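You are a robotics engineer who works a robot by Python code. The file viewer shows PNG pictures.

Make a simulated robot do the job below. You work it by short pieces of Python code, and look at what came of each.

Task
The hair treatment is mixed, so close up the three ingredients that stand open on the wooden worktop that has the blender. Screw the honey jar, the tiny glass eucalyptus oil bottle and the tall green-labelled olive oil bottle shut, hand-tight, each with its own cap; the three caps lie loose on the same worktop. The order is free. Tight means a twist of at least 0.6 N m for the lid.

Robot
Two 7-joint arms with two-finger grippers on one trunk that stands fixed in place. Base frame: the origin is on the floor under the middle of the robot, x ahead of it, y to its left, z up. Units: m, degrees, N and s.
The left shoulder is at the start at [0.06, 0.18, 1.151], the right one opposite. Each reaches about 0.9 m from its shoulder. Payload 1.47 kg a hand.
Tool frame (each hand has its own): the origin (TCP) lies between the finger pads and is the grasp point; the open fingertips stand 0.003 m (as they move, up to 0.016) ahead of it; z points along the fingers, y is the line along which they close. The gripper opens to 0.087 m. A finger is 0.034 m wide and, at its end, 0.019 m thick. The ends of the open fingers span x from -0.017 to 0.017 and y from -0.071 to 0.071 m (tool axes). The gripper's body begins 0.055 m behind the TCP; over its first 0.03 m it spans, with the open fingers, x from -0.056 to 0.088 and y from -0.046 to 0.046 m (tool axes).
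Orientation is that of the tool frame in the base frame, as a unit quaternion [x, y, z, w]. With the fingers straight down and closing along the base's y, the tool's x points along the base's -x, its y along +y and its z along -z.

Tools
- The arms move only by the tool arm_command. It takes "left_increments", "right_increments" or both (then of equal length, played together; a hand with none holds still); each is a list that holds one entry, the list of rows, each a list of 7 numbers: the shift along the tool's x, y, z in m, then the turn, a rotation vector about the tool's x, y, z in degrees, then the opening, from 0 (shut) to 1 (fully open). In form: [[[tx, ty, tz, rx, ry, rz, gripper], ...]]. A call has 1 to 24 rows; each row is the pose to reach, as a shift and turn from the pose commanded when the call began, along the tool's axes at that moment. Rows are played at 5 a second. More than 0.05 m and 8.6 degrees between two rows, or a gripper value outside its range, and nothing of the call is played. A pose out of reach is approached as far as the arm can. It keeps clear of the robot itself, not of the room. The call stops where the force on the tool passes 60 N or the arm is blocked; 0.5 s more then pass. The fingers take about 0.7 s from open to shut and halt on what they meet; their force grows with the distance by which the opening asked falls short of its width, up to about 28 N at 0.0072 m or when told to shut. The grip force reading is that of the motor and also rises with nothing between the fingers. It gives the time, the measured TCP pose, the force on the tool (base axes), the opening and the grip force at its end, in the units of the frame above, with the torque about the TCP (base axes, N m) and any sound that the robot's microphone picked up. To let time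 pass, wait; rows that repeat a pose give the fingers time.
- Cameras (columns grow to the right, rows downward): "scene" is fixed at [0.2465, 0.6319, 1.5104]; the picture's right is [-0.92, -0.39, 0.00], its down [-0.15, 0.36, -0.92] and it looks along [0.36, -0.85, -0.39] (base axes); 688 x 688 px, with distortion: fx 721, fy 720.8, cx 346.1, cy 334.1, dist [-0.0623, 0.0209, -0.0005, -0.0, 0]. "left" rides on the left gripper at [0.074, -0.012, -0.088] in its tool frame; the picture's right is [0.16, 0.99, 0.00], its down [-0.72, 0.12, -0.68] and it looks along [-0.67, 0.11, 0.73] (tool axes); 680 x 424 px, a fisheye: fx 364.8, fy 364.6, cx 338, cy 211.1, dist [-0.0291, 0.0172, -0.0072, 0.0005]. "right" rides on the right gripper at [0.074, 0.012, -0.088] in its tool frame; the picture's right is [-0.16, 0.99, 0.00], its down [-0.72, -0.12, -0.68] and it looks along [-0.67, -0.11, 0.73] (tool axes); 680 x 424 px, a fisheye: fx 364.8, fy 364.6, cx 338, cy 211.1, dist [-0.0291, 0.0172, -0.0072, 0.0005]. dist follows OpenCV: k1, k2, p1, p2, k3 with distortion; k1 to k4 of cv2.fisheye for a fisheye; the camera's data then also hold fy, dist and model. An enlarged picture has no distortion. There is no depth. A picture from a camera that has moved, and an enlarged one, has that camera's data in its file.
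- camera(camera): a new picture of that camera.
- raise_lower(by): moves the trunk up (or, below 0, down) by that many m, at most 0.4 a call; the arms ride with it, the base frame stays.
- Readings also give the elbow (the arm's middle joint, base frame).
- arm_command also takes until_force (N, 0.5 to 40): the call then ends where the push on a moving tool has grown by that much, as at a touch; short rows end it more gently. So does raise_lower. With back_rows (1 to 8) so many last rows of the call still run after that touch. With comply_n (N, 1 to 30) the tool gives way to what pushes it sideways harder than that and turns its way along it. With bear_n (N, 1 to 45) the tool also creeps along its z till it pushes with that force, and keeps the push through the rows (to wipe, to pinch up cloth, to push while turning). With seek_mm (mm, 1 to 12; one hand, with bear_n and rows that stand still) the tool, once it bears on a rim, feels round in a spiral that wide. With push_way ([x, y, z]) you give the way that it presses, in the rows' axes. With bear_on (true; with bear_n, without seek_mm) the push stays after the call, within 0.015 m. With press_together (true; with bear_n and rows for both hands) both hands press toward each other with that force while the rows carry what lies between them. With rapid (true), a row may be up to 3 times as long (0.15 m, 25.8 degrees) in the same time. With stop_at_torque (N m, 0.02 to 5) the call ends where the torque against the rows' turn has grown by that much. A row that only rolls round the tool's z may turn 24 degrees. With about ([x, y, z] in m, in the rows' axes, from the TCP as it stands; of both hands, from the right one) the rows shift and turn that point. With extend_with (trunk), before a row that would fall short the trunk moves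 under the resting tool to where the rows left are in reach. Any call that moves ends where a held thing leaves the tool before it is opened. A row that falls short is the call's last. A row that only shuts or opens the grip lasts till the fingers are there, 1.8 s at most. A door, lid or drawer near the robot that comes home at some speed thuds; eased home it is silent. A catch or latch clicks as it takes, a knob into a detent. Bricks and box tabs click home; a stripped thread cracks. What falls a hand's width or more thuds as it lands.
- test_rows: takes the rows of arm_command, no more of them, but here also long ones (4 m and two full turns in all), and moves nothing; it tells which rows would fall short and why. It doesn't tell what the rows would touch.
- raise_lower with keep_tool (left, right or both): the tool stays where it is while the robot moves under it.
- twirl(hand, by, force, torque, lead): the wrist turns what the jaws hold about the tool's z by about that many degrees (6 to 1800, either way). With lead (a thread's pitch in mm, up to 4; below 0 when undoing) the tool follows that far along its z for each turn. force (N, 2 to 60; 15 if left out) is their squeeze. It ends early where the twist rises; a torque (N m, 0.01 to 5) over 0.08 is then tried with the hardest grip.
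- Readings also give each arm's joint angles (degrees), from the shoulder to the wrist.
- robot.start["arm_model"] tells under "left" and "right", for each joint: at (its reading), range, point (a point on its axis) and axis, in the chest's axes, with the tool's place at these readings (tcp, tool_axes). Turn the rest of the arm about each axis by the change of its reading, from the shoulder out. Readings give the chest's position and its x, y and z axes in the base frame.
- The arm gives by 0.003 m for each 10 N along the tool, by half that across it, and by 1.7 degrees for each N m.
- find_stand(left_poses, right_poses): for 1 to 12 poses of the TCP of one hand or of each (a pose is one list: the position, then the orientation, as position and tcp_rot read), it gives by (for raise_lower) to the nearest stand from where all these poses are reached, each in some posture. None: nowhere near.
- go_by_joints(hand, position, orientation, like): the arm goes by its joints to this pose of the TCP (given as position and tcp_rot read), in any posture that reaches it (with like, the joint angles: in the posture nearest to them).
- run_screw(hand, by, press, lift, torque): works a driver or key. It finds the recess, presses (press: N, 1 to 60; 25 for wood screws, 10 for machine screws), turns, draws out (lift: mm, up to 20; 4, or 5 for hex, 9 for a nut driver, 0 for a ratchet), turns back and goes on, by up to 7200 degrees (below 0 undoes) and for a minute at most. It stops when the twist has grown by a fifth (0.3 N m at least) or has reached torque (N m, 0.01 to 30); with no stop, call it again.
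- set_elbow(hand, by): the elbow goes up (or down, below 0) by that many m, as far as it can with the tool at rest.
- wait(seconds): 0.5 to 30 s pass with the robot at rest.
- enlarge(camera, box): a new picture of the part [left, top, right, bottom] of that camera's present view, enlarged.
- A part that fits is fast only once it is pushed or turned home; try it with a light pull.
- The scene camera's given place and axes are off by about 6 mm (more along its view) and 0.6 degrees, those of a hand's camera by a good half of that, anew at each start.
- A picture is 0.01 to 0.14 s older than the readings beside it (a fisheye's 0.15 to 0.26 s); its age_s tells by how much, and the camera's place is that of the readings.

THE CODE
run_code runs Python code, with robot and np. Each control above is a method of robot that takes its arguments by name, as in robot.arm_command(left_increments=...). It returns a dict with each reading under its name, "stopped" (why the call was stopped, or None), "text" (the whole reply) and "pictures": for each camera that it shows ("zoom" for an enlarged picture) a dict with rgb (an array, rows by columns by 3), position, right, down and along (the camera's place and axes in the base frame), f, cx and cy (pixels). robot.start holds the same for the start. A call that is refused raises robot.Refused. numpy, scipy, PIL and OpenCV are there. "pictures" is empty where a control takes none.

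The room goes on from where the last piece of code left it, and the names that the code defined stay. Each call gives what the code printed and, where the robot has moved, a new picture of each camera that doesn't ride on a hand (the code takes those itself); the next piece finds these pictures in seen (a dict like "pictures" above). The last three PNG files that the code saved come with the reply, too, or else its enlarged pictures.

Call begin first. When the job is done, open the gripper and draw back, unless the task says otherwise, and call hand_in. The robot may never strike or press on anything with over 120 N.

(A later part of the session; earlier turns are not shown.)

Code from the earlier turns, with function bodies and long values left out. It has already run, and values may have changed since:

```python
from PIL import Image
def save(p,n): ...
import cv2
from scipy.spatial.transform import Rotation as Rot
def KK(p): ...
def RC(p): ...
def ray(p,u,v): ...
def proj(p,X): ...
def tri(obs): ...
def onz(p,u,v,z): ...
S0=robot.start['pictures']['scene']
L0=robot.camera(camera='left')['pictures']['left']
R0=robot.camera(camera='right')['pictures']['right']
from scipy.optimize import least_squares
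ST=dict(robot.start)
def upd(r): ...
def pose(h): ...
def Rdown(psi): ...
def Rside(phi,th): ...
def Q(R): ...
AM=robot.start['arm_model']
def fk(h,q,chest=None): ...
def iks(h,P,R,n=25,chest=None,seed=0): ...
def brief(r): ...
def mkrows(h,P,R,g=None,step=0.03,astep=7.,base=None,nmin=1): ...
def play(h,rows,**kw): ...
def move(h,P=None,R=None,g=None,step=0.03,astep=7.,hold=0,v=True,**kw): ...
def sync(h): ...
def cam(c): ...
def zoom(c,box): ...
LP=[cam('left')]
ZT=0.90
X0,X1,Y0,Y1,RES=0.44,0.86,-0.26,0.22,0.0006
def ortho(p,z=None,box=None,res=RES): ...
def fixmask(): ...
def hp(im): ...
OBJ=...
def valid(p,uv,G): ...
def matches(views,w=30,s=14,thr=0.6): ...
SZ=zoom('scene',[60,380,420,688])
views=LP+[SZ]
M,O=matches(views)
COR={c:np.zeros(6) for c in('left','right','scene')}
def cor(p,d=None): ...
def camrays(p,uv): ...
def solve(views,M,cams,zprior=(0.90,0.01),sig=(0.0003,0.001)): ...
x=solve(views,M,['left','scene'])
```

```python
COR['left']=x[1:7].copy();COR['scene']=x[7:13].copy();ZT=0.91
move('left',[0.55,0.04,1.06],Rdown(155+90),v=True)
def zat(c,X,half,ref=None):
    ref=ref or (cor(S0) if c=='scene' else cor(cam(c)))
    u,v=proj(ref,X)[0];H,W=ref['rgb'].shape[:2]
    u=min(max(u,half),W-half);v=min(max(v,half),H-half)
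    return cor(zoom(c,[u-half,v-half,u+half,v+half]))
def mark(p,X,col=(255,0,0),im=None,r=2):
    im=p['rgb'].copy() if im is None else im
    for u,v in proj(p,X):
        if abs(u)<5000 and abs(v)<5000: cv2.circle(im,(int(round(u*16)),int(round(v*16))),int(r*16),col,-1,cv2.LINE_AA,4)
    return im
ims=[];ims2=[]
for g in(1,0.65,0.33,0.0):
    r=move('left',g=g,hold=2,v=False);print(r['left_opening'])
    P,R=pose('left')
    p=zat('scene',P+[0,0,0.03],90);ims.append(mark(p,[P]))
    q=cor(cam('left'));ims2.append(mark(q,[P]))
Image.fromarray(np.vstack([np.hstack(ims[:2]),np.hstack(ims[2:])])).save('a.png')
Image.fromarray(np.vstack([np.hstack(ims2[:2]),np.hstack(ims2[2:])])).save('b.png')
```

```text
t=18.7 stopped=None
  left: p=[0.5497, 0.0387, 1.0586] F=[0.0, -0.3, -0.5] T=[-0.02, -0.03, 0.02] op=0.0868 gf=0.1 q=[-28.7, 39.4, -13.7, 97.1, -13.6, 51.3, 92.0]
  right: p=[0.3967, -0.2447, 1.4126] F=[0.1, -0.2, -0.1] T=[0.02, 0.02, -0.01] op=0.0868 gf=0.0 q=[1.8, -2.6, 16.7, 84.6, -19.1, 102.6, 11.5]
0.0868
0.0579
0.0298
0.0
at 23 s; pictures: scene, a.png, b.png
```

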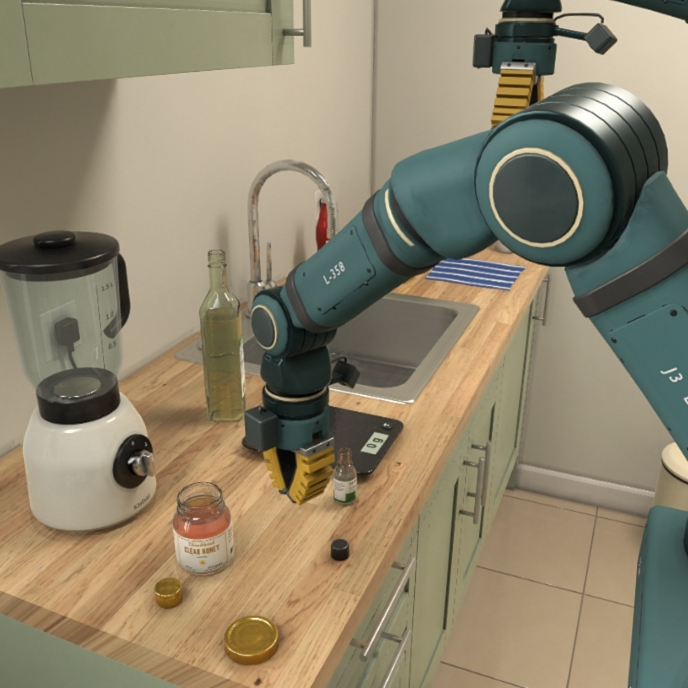

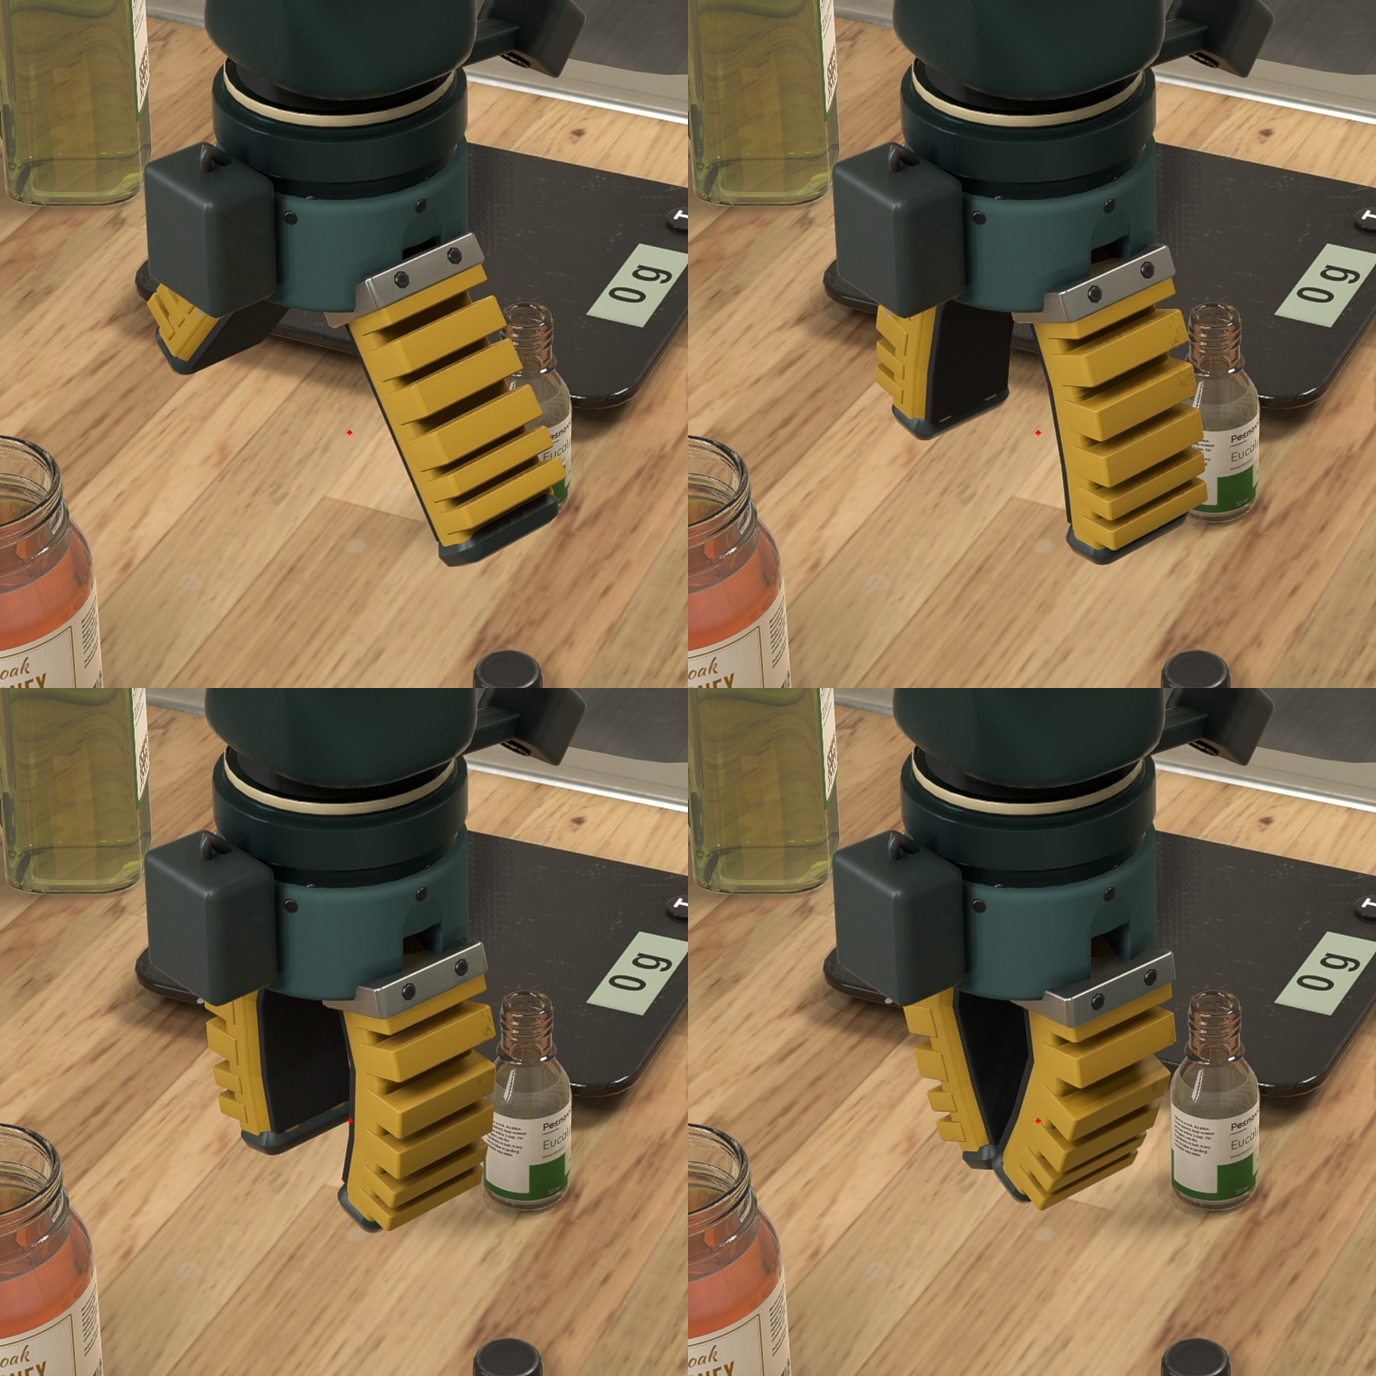

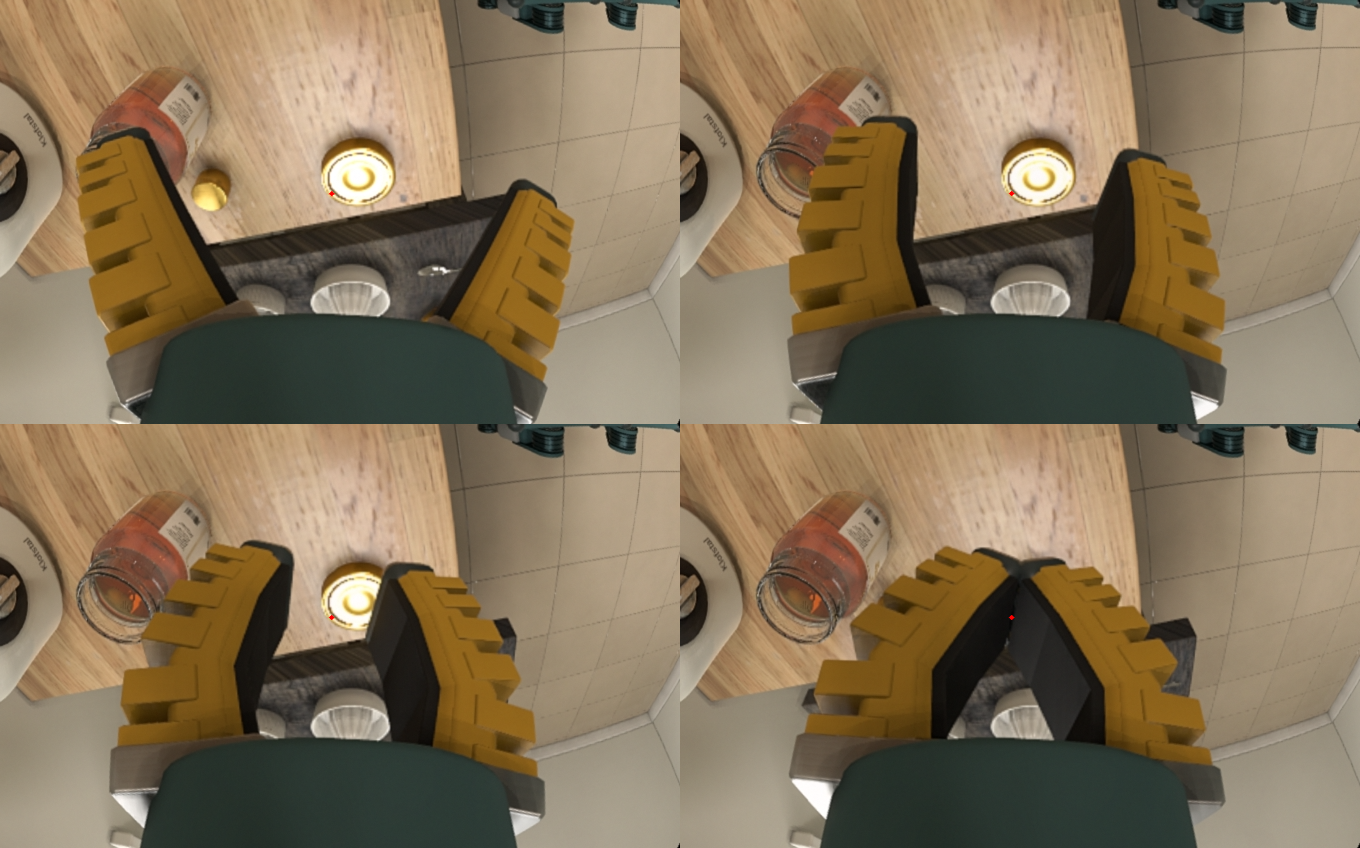

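```python
move('left',[0.572,0.02,1.0],Rdown(180),g=1,v=False)
TOUCH={}
for g in(1,0.66,0.36,0.24):
    move('left',[0.572,0.02,0.938],Rdown(180),g=g,hold=2,v=False)
    r=move('left',[0.572,0.02,0.905],step=0.002,until_force=3,v=False)
    print(g,r['stopped'],r['left_position'],r['left_wrist_force'],r['left_torque'],r['left_opening'])
    TOUCH[g]=r
    move('left',[0.572,0.02,0.938],Rdown(180),v=False)
move('left',[0.53,0.02,1.05],Rdown(180),g=1)
```

```text
1 stopped in row 15 (left hand): the force on the tool changed by as much as was asked; the commanded pose now lies on the row's line, as far along as the tool got [0.5728, 0.0214, 0.9141] [0.3, 0.3, 0.8] [-0.08, 0.03, -0.01] 0.0872
0.66 stopped in row 10 (left hand): the force on the tool changed by as much as was asked; the commanded pose now lies on the row's line, as far along as the tool got [0.5717, 0.0188, 0.9245] [0.7, -1.3, 0.7] [-0.02, 0.03, 0.03] 0.0581
0.36 stopped in row 8 (left hand): the force on the tool changed by as much as was asked; the commanded pose now lies on the row's line, as far along as the tool got [0.5708, 0.0207, 0.9267] [-0.2, 0.6, -0.1] [-0.01, -0.03, -0.01] 0.0328
0.24 stopped in row 8 (left hand): the force on the tool changed by as much as was asked; the commanded pose now lies on the row's line, as far along as the tool got [0.5741, 0.0175, 0.9255] [-0.3, 0.5, 0.9] [0.01, -0.03, -0.02] 0.0221
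t=44.2 stopped=None
  left: p=[0.5284, 0.0219, 1.0522] F=[-0.1, 0.0, 0.7] T=[0.0, -0.03, -0.02] op=0.0868 gf=0.0 q=[-19.7, 38.2, 1.9, 101.0, -25.8, 51.5, 39.2]
  right: p=[0.3963, -0.2444, 1.4128] F=[-0.1, 0.7, -0.2] T=[0.0, 0.02, 0.0] op=0.0868 gf=0.0 q=[1.8, -2.7, 16.7, 84.7, -19.0, 102.5, 11.5]
at 44 s; pictures: scene
```

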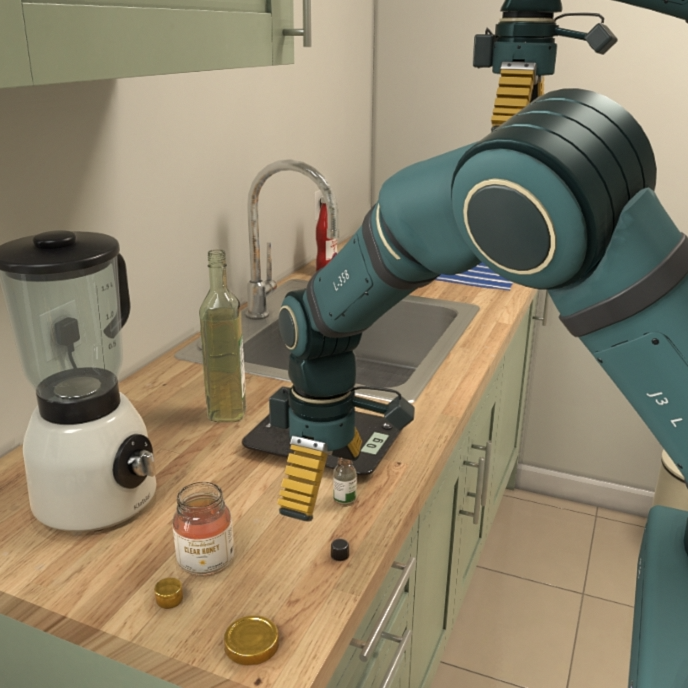

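```python
x=solve(views,M,['left','scene'],zprior=(0.9103,0.0004))
COR['left']=x[1:7].copy();COR['scene']=x[7:13].copy()
def circ(c,r,n=48,ax=None):
    a=np.linspace(0,2*np.pi,n,endpoint=False);B=np.eye(3) if ax is None else ax
    return np.array(c)+r*(np.outer(np.cos(a),B[:,0])+np.outer(np.sin(a),B[:,1]))
def zobj(c,X,rad,ref=None):
    ref=ref or (cor(S0) if c=='scene' else cor(cam(c)))
    half=max(12,rad/np.linalg.norm(np.array(X)-ref['position'])*ref['f'])
    return zat(c,X,half,ref)
def grid(ims,nc,sz=None):
    ims=[cv2.resize(i,(sz,sz),interpolation=cv2.INTER_AREA) if sz else i for i in ims]
    h=max(i.shape[0] for i in ims);w=max(i.shape[1] for i in ims)
    ims=[np.pad(i,((0,h-i.shape[0]),(0,w-i.shape[1]),(0,0))) for i in ims]
    while len(ims)%nc: ims.append(ims[0]*0)
    return np.vstack([np.hstack(ims[i:i+nc]) for i in range(0,len(ims),nc)])
def sv(im,n): Image.fromarray(im).save(n)
move('left',[0.47,0.0,1.08],Rdown(180),hold=1,v=False)
ref=cor(cam('left'))
ZO={}
for nm,X,rad in [('lid',[0.56,0.141,0.92],0.045),('gold',[0.679,0.121,0.922],0.03),('black',[0.5305,-0.03,0.92],0.025)]:
    ZO[nm]=[zobj('left',X,rad,ref)]
move('left',[0.45,0.15,1.25],Rdown(180),v=False)
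for nm,X,rad in [('lid',[0.56,0.141,0.92],0.045),('gold',[0.679,0.121,0.922],0.03),('black',[0.5305,-0.03,0.92],0.025)]:
    ZO[nm].append(zobj('scene',X,rad))
sv(grid([ZO[n][i]['rgb'] for i in(0,1) for n in('lid','gold','black')],3),'a.png')
print([ZO[n][i]['rgb'].shape for i in(0,1) for n in('lid','gold','black')])
```

```text
z 0.9103214835926992 0.0003967474575558633 med err 0.00021044588058651985
left [-0.0037  0.0039 -0.0019  0.0022 -0.0002  0.004 ] [0.0007 0.0021 0.0021 0.0005 0.0004 0.001 ]
scene [ 0.0005  0.0038 -0.0033 -0.0015 -0.0046 -0.0023] [0.0014 0.0028 0.0017 0.0021 0.0014 0.0027]
[[ 0.58  0.53  1.19  0.29 -0.04 -0.61]
 [-0.52 -0.42  0.37 -0.08 -0.02 -0.12]
 [ 0.35 -0.14  1.24  0.06 -0.11  0.11]
 [ 0.58 -0.22 -1.85 -0.14 -0.26  0.38]
 [-1.39  0.31 -1.2  -0.14  0.45  0.35]
 [-0.51 -0.04  0.39  0.13  0.23 -0.01]
 [ 0.78  0.13 -0.2  -0.09 -0.25 -0.06]
 [ 0.01  0.04 -0.03 -0.   -0.01 -0.01]]
[(680, 680, 3), (680, 680, 3), (680, 680, 3), (688, 688, 3), (688, 688, 3), (688, 688, 3)]
at 47 s; pictures: scene
```

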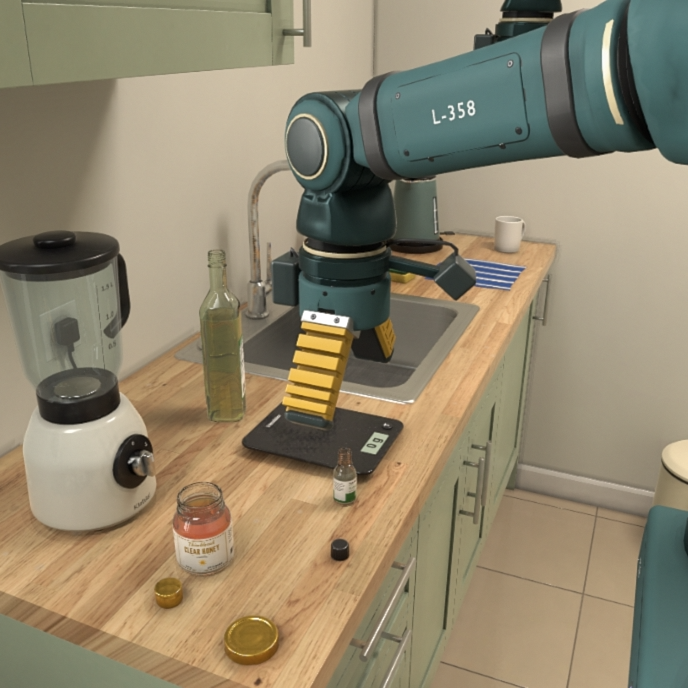

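View /workdir/runs/start0/a.png

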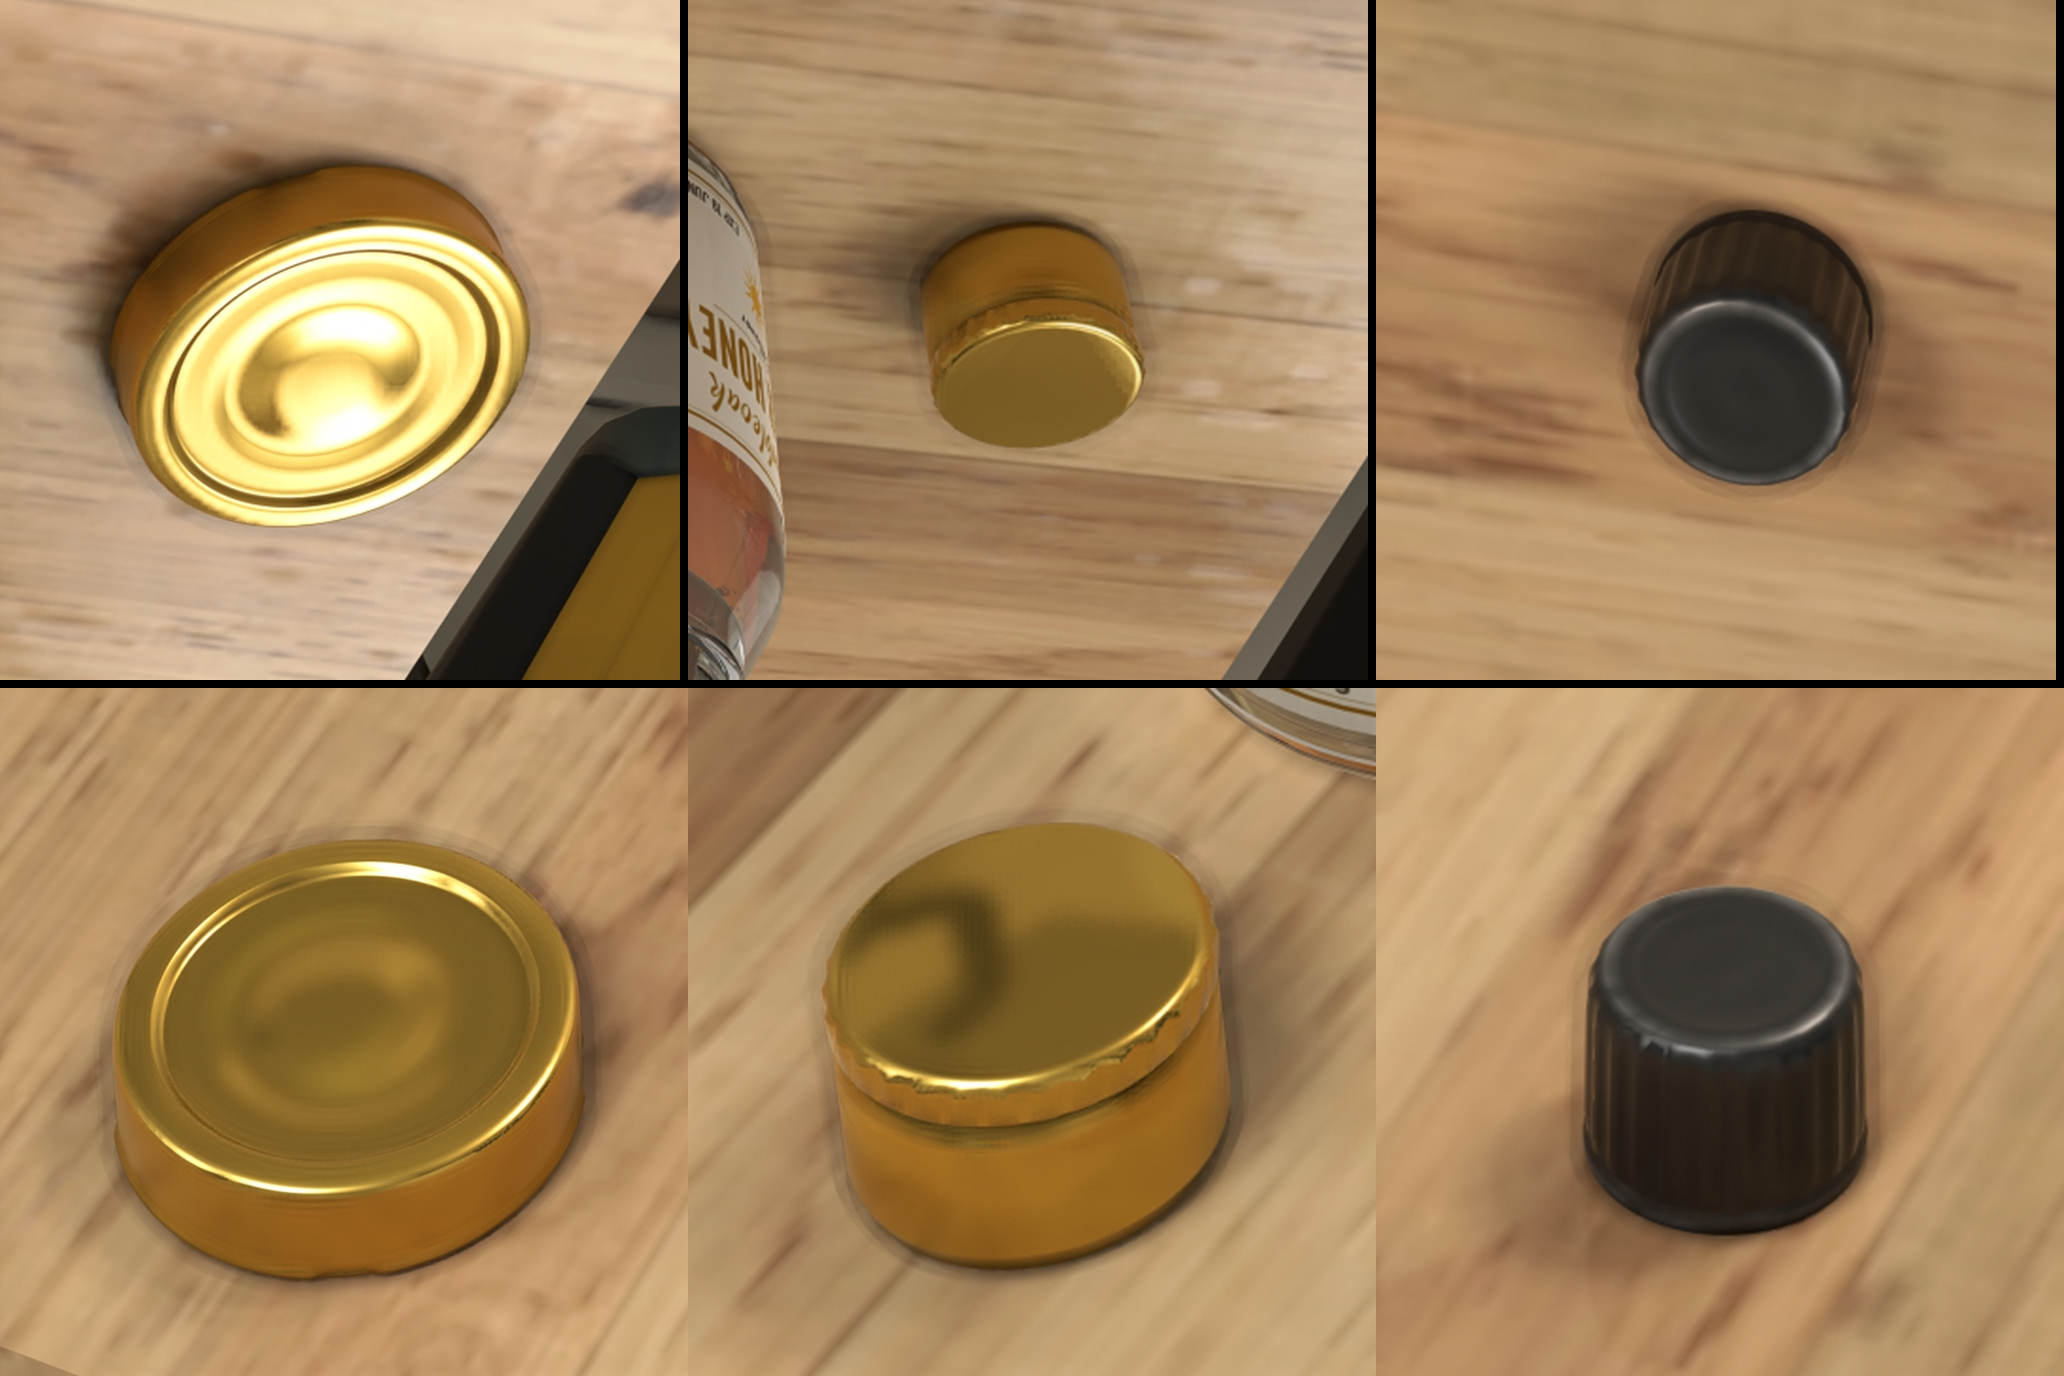

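```python
def hulld(p,pts3,uv):
    h=cv2.convexHull(proj(p,pts3).astype(np.float32))
    return np.array([cv2.pointPolygonTest(h,(float(u),float(v)),True) for u,v in uv])
def cyl(x,y,r,z0,z1,ch=0.0008,n=120):
    return np.vstack([circ([x,y,z0],r,n),circ([x,y,z1-ch],r,n),circ([x,y,z1],r-ch,n)])
def fitcyl(obs,x0,z0=None):
    def f(x):
        return np.concatenate([hulld(p,cyl(x[0],x[1],x[2],ZT,ZT+x[3]),uv)/p['f']*np.linalg.norm(p['position']-[x[0],x[1],ZT])*1000 for p,uv in obs])
    s=least_squares(f,x0,diff_step=None,x_scale=0.001,jac=lambda x:np.array([(f(x+e)-f(x-e))/2e-4 for e in np.eye(4)*1e-4]).T)
    print(s.x,'rms mm',np.sqrt((s.fun**2).mean()));return s.x
ZT=0.9103
def off(l,du,dv): return [(u-du,v-dv) for u,v in l]
CAP={}
CAP['lid']=fitcyl([(ZO['lid'][0],[(111,355),(180,229),(355,166),(470,200),(529,330),(440,468),(275,526),(160,478)]),(ZO['lid'][1],off([(113,1060),(200,898),(385,840),(520,885),(581,1020),(520,1208),(290,1278),(160,1225)],0,688))],[0.56,0.141,0.029,0.015])
CAP['gold']=fitcyl([(ZO['gold'][0],off([(922,295),(960,242),(1035,221),(1110,250),(1144,372),(1100,428),(1030,447),(945,412)],688,0)),(ZO['gold'][1],off([(824,992),(900,878),(1065,822),(1180,860),(1228,1100),(1160,1215),(1010,1268),(880,1222)],688,688))],[0.679,0.121,0.015,0.02])
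CAP['black']=fitcyl([(ZO['black'][0],off([(1637,375),(1660,270),(1755,210),(1840,250),(1873,325),(1840,440),(1750,485),(1670,455)],1376,0)),(ZO['black'][1],off([(1587,1000),(1640,912),(1730,886),(1820,912),(1865,1000),(1866,1145),(1810,1213),(1725,1234),(1630,1205),(1584,1140)],1376,688))],[0.53,-0.03,0.011,0.018])
ZS={'honey':zobj('scene',[0.684,0.039,0.955],0.075),'euc':zobj('scene',[0.572,-0.139,0.95],0.055),'olive':zobj('scene',[0.866,-0.306,1.05],0.17)}
for k in ZS: save(ZS[k],k+'0.png')
```

```text
[0.5598 0.1416 0.0284 0.0151] rms mm 0.4880682930799735
[0.6797 0.1215 0.0145 0.0219] rms mm 0.7518743428351202
[ 0.5296 -0.0278  0.0111  0.0187] rms mm 0.5192180078972807
at 47 s; pictures: honey0.png, euc0.png, olive0.png
```

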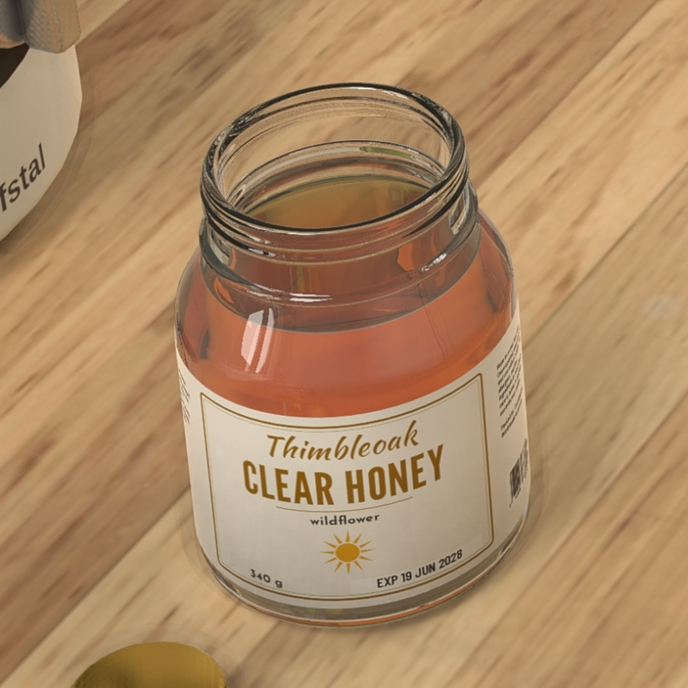

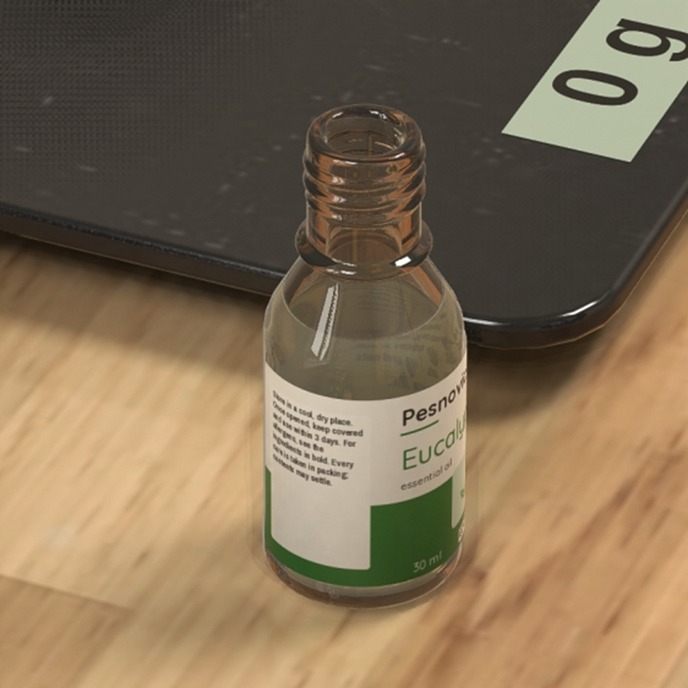

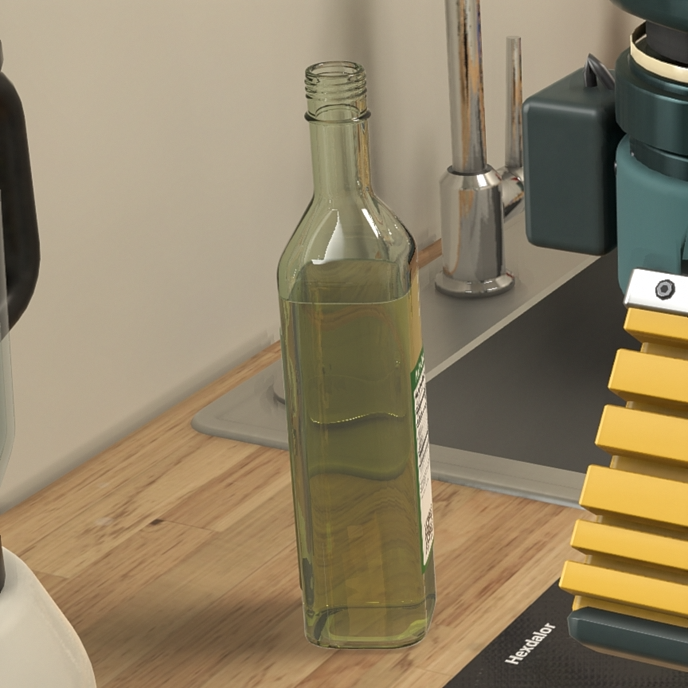

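```python
def sv(im,n):
    s=1400/max(im.shape[:2])
    if s<1: im=cv2.resize(im,None,fx=s,fy=s,interpolation=cv2.INTER_AREA)
    Image.fromarray(im).save(n)
def drawc(p,c,r,im=None,col=(255,0,0),ax=None,n=36):
    return mark(p,circ(c,r,n,ax),col,im,r=1.2)
EV=[]
for P,psi in [([0.545,-0.139,1.04],180),([0.572,-0.11,1.04],95)]:
    move('left',[P[0],P[1],1.10],Rdown(psi),g=0.6,v=False);move('left',P,hold=2)
    EV.append(zobj('left',[0.572,-0.139,0.955],0.05))
save(EV[0],'a.png');save(EV[1],'b.png')
```

```text
t=50.9 stopped=None
  left: p=[0.5422, -0.1401, 1.0403] F=[-0.1, -0.2, 0.6] T=[-0.03, 0.0, 0.02] op=0.0536 gf=3.5 q=[-30.9, 55.3, 5.3, 80.0, -24.5, 59.1, 50.0]
  right: p=[0.3949, -0.2439, 1.4131] F=[-0.6, -0.8, 0.6] T=[0.0, 0.02, -0.02] op=0.0868 gf=0.1 q=[1.8, -2.7, 16.7, 84.8, -19.0, 102.4, 11.5]
t=55.8 stopped=None
  left: p=[0.5719, -0.1107, 1.0392] F=[0.6, 0.1, 0.0] T=[0.0, 0.0, -0.03] op=0.0536 gf=3.5 q=[-17.9, 57.3, 21.1, 77.4, -38.8, 65.1, -30.9]
  right: p=[0.3953, -0.2439, 1.413] F=[0.0, 0.6, 0.1] T=[0.02, -0.01, 0.02] op=0.0868 gf=0.1 q=[1.8, -2.7, 16.7, 84.8, -19.0, 102.4, 11.5]
at 56 s; pictures: scene, a.png, b.png
```

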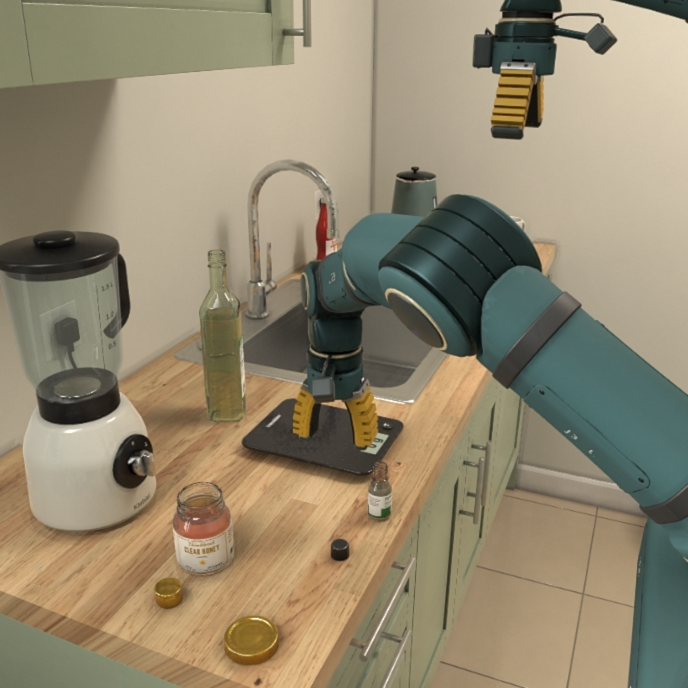

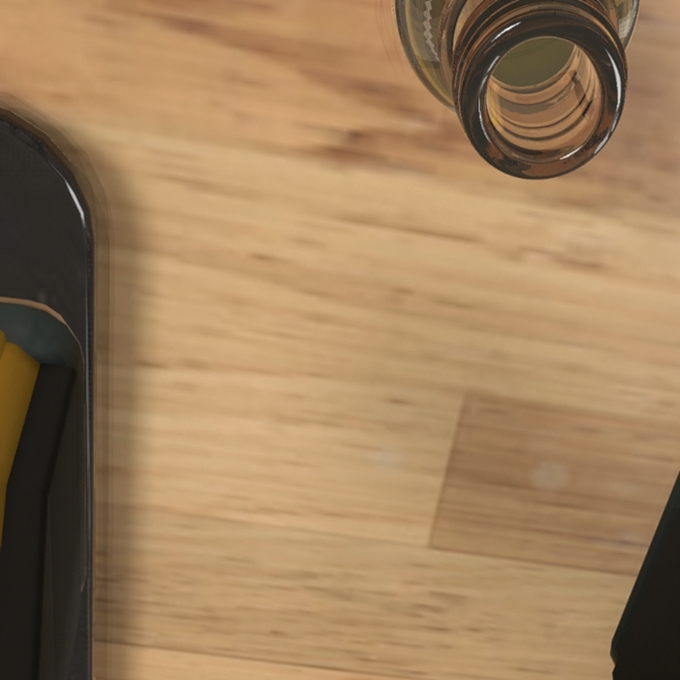

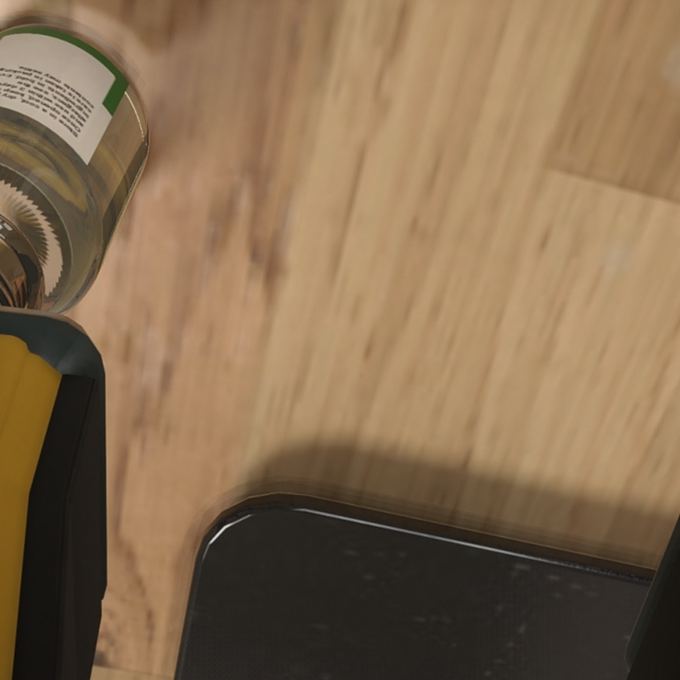

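```python
print(r['text'][-300:])
move('left',[0.545,-0.11,1.09],Rdown(95),v=False)
r=move('left',[0.52,-0.10,1.06],Rdown(95),g=0.8,hold=2)
S1=cor(cam('scene'))
Xe=onz(S1,380,467,0.99);print(Xe, onz(S1,380,513,ZT))
EV.append(zobj('left',[Xe[0],Xe[1],0.96],0.05));EV.append(zobj('scene',[Xe[0],Xe[1],0.95],0.055))
save(EV[2],'a.png');save(EV[3],'b.png')
sv(np.hstack([S0['rgb'],(S0['rgb']//2+S1['rgb']//2)]),'c.png')
```

```text
t (down, up): [-0.151, 0.079]
chest position: [0.03, 0.0001, 1.1517]
chest axes: [[1.0, 0.0, 0.0002], [0.0, 1.0, 0.0], [-0.0002, 0.0, 1.0]]
stopped in row 8 (left hand): the force on the tool changed by as much as was asked; the commanded pose now lies on the row's line, as far along as the tool got
t=57.5 stopped=None
  left: p=[0.5184, -0.1029, 1.0595] F=[0.4, -0.1, 0.3] T=[0.02, 0.02, 0.03] op=0.0706 gf=3.1 q=[-17.6, 49.7, 23.1, 90.2, -39.1, 62.0, -25.1]
  right: p=[0.3952, -0.2439, 1.413] F=[0.7, -0.1, -0.4] T=[0.02, 0.02, -0.02] op=0.0868 gf=0.0 q=[1.8, -2.7, 16.7, 84.7, -19.0, 102.4, 11.5]
[ 0.5124 -0.121   0.99  ] [ 0.5136 -0.1296  0.9103]
at 58 s; pictures: scene, a.png, b.png, c.png
```

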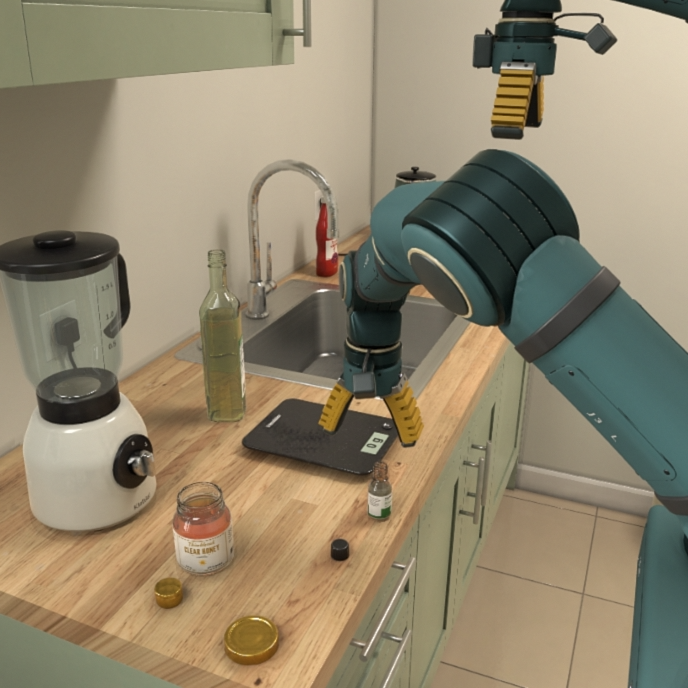

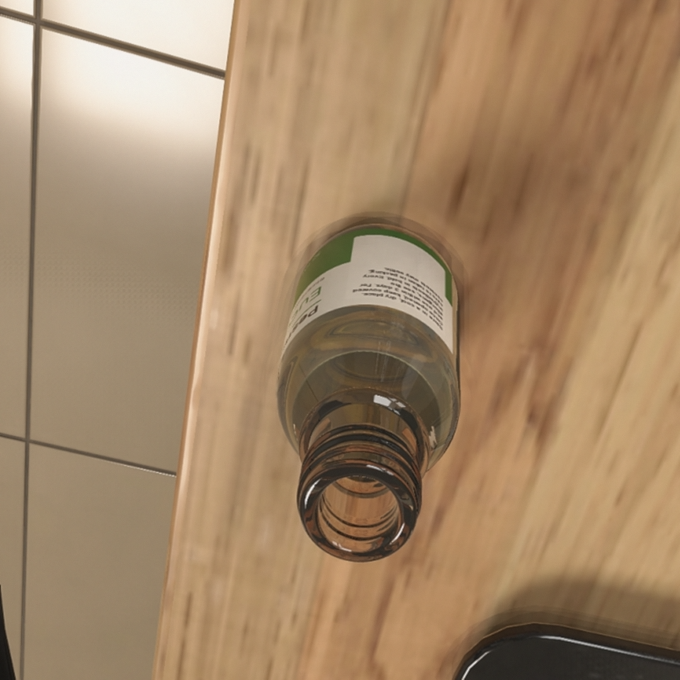

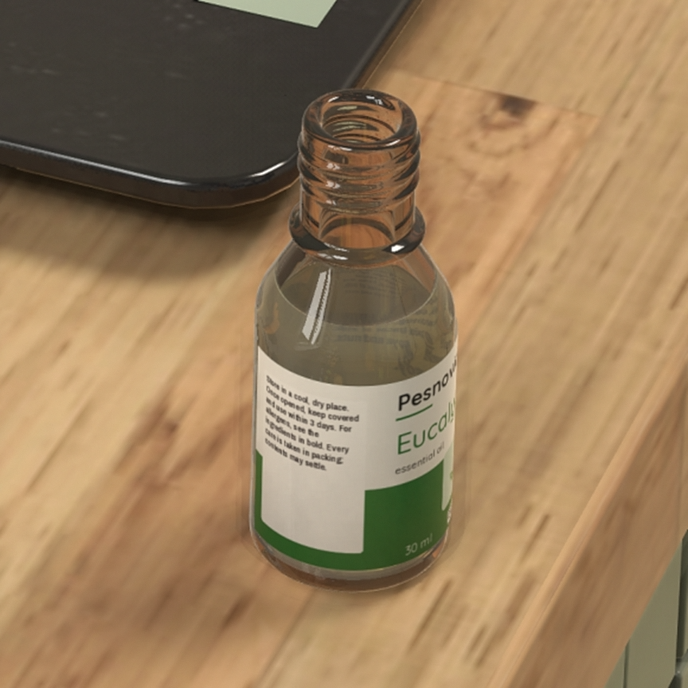

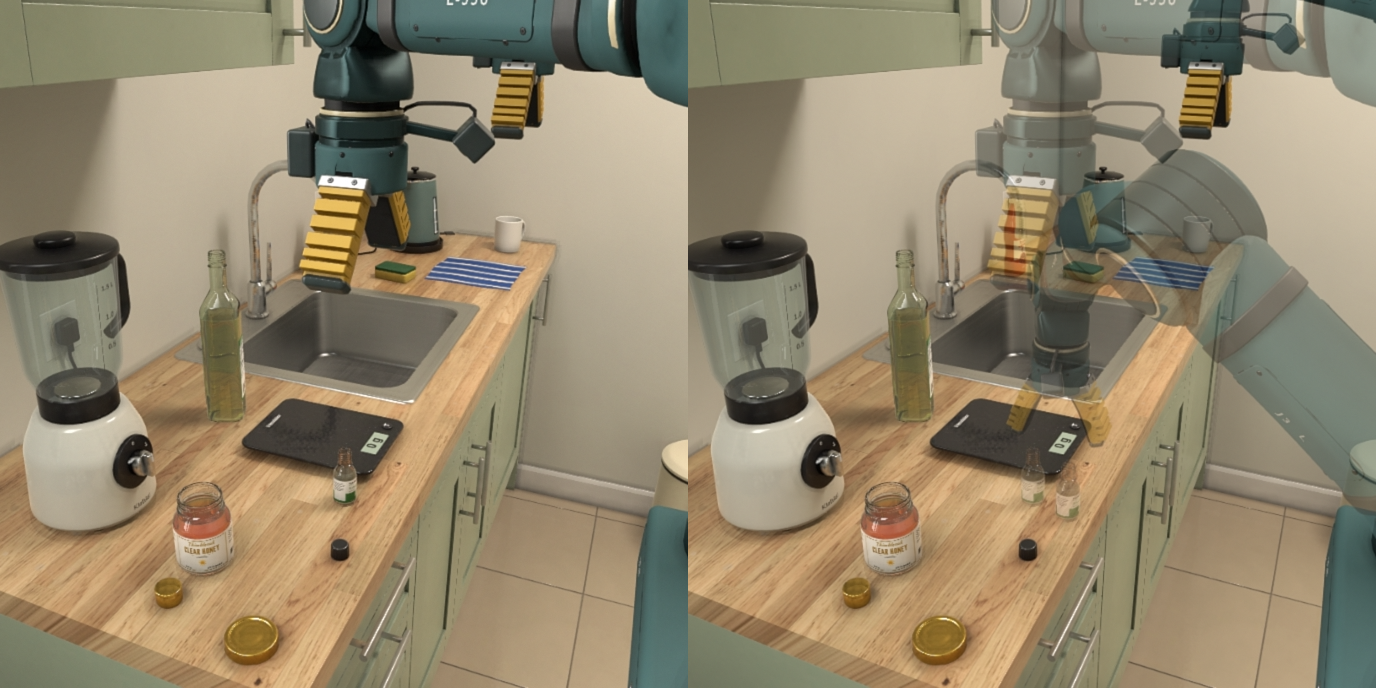

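```python
print(tri([(EV[0],543,94),(EV[2],360,513)]));Xe,e=tri([(EV[0],543,94),(EV[2],360,513),(EV[3],360,119)]);print(Xe,e)
print('orig',onz(ZS['euc'],365,133,Xe[2]))
print('edge',onz(EV[2],238,20,ZT),onz(EV[2],168,660,ZT))
ims=[]
for p in(EV[0],EV[2],EV[3]):
    im=drawc(p,Xe,0.0085);im=drawc(p,[Xe[0],Xe[1],ZT+0.002],0.0155,im,(0,255,0));im=drawc(p,[Xe[0],Xe[1],ZT+0.043],0.0155,im,(0,255,255));ims.append(im)
sv(grid(ims,3),'a.png')
for nm,P,R in [('pre',[0.42,-0.16,0.99],Rside(15,5)),('euc',[0.513,-0.125,0.935],Rside(15,5)),('honey',[0.52,-0.05,0.945],Rside(15,5))]:
    print(nm, robot.find_stand(right_poses=[list(P)+Q(R)])['text'])
    for q,e in sorted(iks('right',np.array(P),R,16),key=lambda a:a[1][2]): print('  ',q.round(0),e.round(2))
```

```text
(array([ 0.5146, -0.1255,  0.991 ]), array([0.0008, 0.0008]))
[ 0.5143 -0.1256  0.9902] [0.0006 0.0013 0.001 ]
orig [ 0.5695 -0.1387  0.9902]
edge [ 0.4811 -0.0848  0.9103] [ 0.4834 -0.2305  0.9103]
pre by: None
euc by: 0.0
   [ 75.  95.  54. 136. -33. -55.  88.] [ 0.18 -0.48  0.98]
   [ 69.  89.  50. 136. -35. -60.  97.] [ 0.21 -0.49  1.02]
   [ -62.  118.  -63.  136.   28.  -92. -107.] [0.24 0.13 1.07]
   [ 59.  78.  41. 136. -36. -69. 112.] [ 0.27 -0.47  1.1 ]
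   [ 54.  74.  37. 136. -36. -73. 117.] [ 0.29 -0.46  1.12]
   [ 54.  74.  36. 136. -36. -73. 117.] [ 0.29 -0.46  1.13]
   [ -49.   96.  -55.  136. -164.  103.   48.] [0.32 0.08 1.18]
   [ 35.  64.  19. 136. 148.  85. -45.] [ 0.35 -0.4   1.21]
   [ 28.  63.  13. 136. 149.  89. -39.] [ 0.36 -0.37  1.23]
   [ 21.  61.   7. 136. -28. -92. 147.] [ 0.38 -0.34  1.24]
   [ -28.   74.  -37.  136.   -3. -106. -165.] [ 0.39 -0.07  1.27]
   [  3.  62. -10. 136. -21. -99. 162.] [ 0.4  -0.25  1.27]
   [   2.   62.  -11.  136.  -21. -100.  163.] [ 0.4  -0.24  1.28]
honey by: 0.0
   [ 57.  94.  50. 134. -30. -71.  93.] [ 0.28 -0.43  1.01]
   [ 52.  88.  47. 134. -30. -75. 100.] [ 0.31 -0.43  1.04]
   [ 51.  88.  46. 134. -29. -76. 101.] [ 0.31 -0.43  1.05]
   [ -77.  117.  -60.  134.   29.  -77. -108.] [0.16 0.17 1.08]
   [ 40.  78.  37. 134. -27. -83. 115.] [ 0.35 -0.4   1.12]
   [ 33.  74.  31. 134. -25. -87. 122.] [ 0.37 -0.37  1.16]
   [ -65.   99.  -53.  134. -156.   87.   52.] [0.24 0.14 1.18]
   [ 25.  70.  24. 134. 158.  90. -49.] [ 0.39 -0.34  1.19]
   [ 13.  66.  14. 134. 163.  94. -37.] [ 0.4  -0.29  1.24]
   [ 12.  65.  12. 134. 164.  95. -36.] [ 0.4  -0.28  1.24]
   [ -52.   85.  -44.  134. -163.   94.   33.] [0.3  0.07 1.25]
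   [  2.  64.   4. 134. -12. -97. 153.] [ 0.4  -0.23  1.26]
   [ -43.   77.  -36.  134.   11.  -98. -159.] [0.34 0.02 1.28]
at 58 s; pictures: scene, a.png
```

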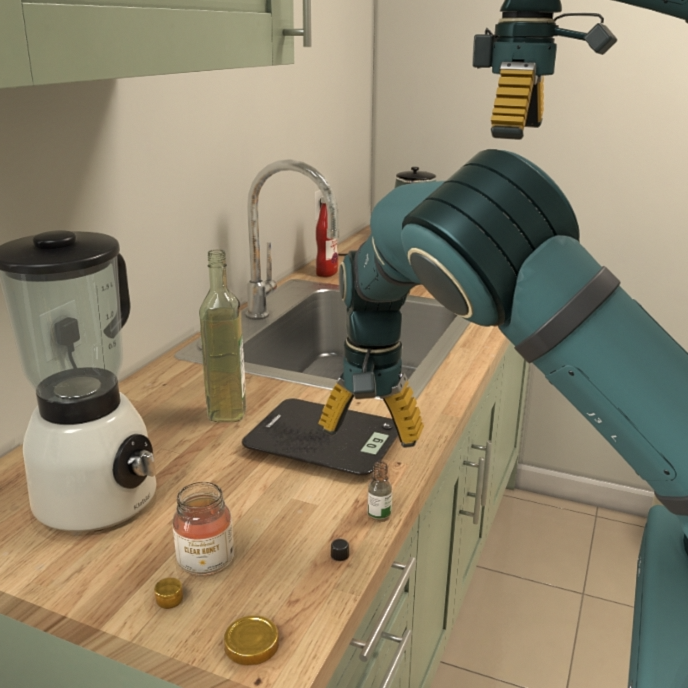

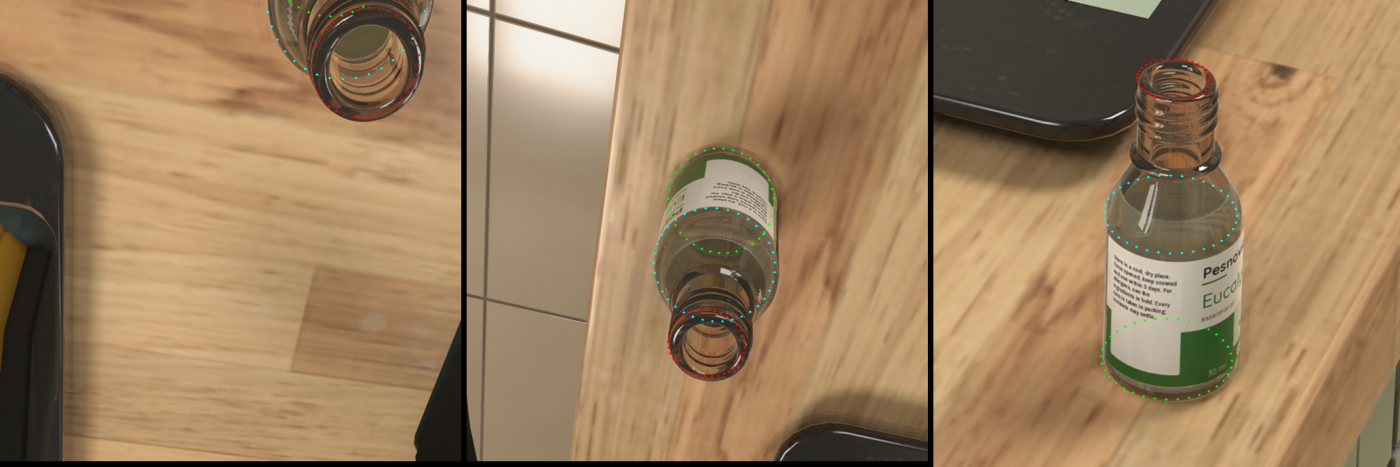

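```python
XE=np.array([0.5145,-0.1255,0.9905]);XE0=np.array([0.5695,-0.1387])
move('left',[0.52,-0.10,1.12],v=False);move('left',[0.50,0.16,1.12],Rdown(180),v=False)
r=upd(robot.raise_lower(by=0.05));sync('left');sync('right');print(brief(r),r['chest position'])
def ikn(h,P,R,like):
    rg=np.array(AM[h]['range']);like=np.array(like,float)
    def f(q):
        p,r,_=fk(h,q);return np.r_[(p-P)*5,Rot.from_matrix(r@R.T).as_rotvec(),(q-like)*1e-5]
    return least_squares(f,np.clip(like,rg[:,0]+1,rg[:,1]-1),bounds=(rg[:,0],rg[:,1])).x
Pg=np.array([0.53,-0.22,1.12]);Rg=Rside(15,5)
qg=ikn('right',Pg,Rg,[60,80,48,125,-30,-60,100]);print(qg)
q0=np.array(ST['right_joint angles'])
for t in np.linspace(0,1,11):
    p,R,pts=fk('right',q0+(qg-q0)*t);print(round(t,1),p.round(3),R[:,2].round(2),pts[3].round(2),pts[5].round(2))
print(robot.find_stand(right_poses=[list(Pg)+Q(Rg),[0.48,-0.135,0.94]+Q(Rg),[0.48,-0.135,1.04]+Q(Rg)])['text'])
```

```text
t=62.6 stopped=None
  left: p=[0.4982, 0.1612, 1.1687] F=[0.0, 0.8, 0.6] T=[0.03, 0.0, 0.0] op=0.0706 gf=2.6 q=[-4.8, 20.1, 5.7, 109.3, -26.0, 57.2, 25.6]
  right: p=[0.3964, -0.2439, 1.4623] F=[0.3, -0.1, 0.5] T=[0.02, 0.02, -0.03] op=0.0868 gf=0.0 q=[0.9, -2.6, 15.9, 84.5, -19.1, 102.7, 11.5] [0.0301, -0.0004, 1.1998]
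[ 78.4136  60.6675  68.1003 141.0785 -18.8804 -46.9668 111.0032]
0.0 [ 0.396 -0.244  1.462] [-0.  0. -1.] [ 0.08 -0.3   1.55] [ 0.4  -0.24  1.65]
0.1 [ 0.459 -0.229  1.388] [ 0.05  0.04 -1.  ] [ 0.12 -0.3   1.54] [ 0.45 -0.24  1.58]
0.2 [ 0.505 -0.215  1.311] [ 0.09  0.12 -0.99] [ 0.16 -0.31  1.53] [ 0.49 -0.24  1.5 ]
0.3 [ 0.534 -0.201  1.236] [ 0.15  0.23 -0.96] [ 0.19 -0.33  1.51] [ 0.51 -0.25  1.42]
0.4 [ 0.55  -0.186  1.172] [ 0.22  0.35 -0.91] [ 0.21 -0.36  1.48] [ 0.51 -0.25  1.35]
0.5 [ 0.556 -0.17   1.122] [ 0.31  0.47 -0.83] [ 0.23 -0.39  1.45] [ 0.5  -0.26  1.28]
0.6 [ 0.557 -0.158  1.091] [ 0.43  0.56 -0.71] [ 0.24 -0.42  1.41] [ 0.47 -0.26  1.23]
0.7 [ 0.555 -0.152  1.078] [ 0.57  0.6  -0.56] [ 0.23 -0.45  1.37] [ 0.45 -0.27  1.19]
0.8 [ 0.552 -0.159  1.082] [ 0.72  0.57 -0.4 ] [ 0.22 -0.48  1.33] [ 0.41 -0.27  1.16]
0.9 [ 0.545 -0.181  1.098] [ 0.86  0.45 -0.23] [ 0.19 -0.51  1.29] [ 0.38 -0.27  1.14]
1.0 [ 0.53 -0.22  1.12] [ 0.96  0.26 -0.09] [ 0.16 -0.53  1.25] [ 0.34 -0.27  1.14]
by: 0.0
at 63 s; pictures: scene
```

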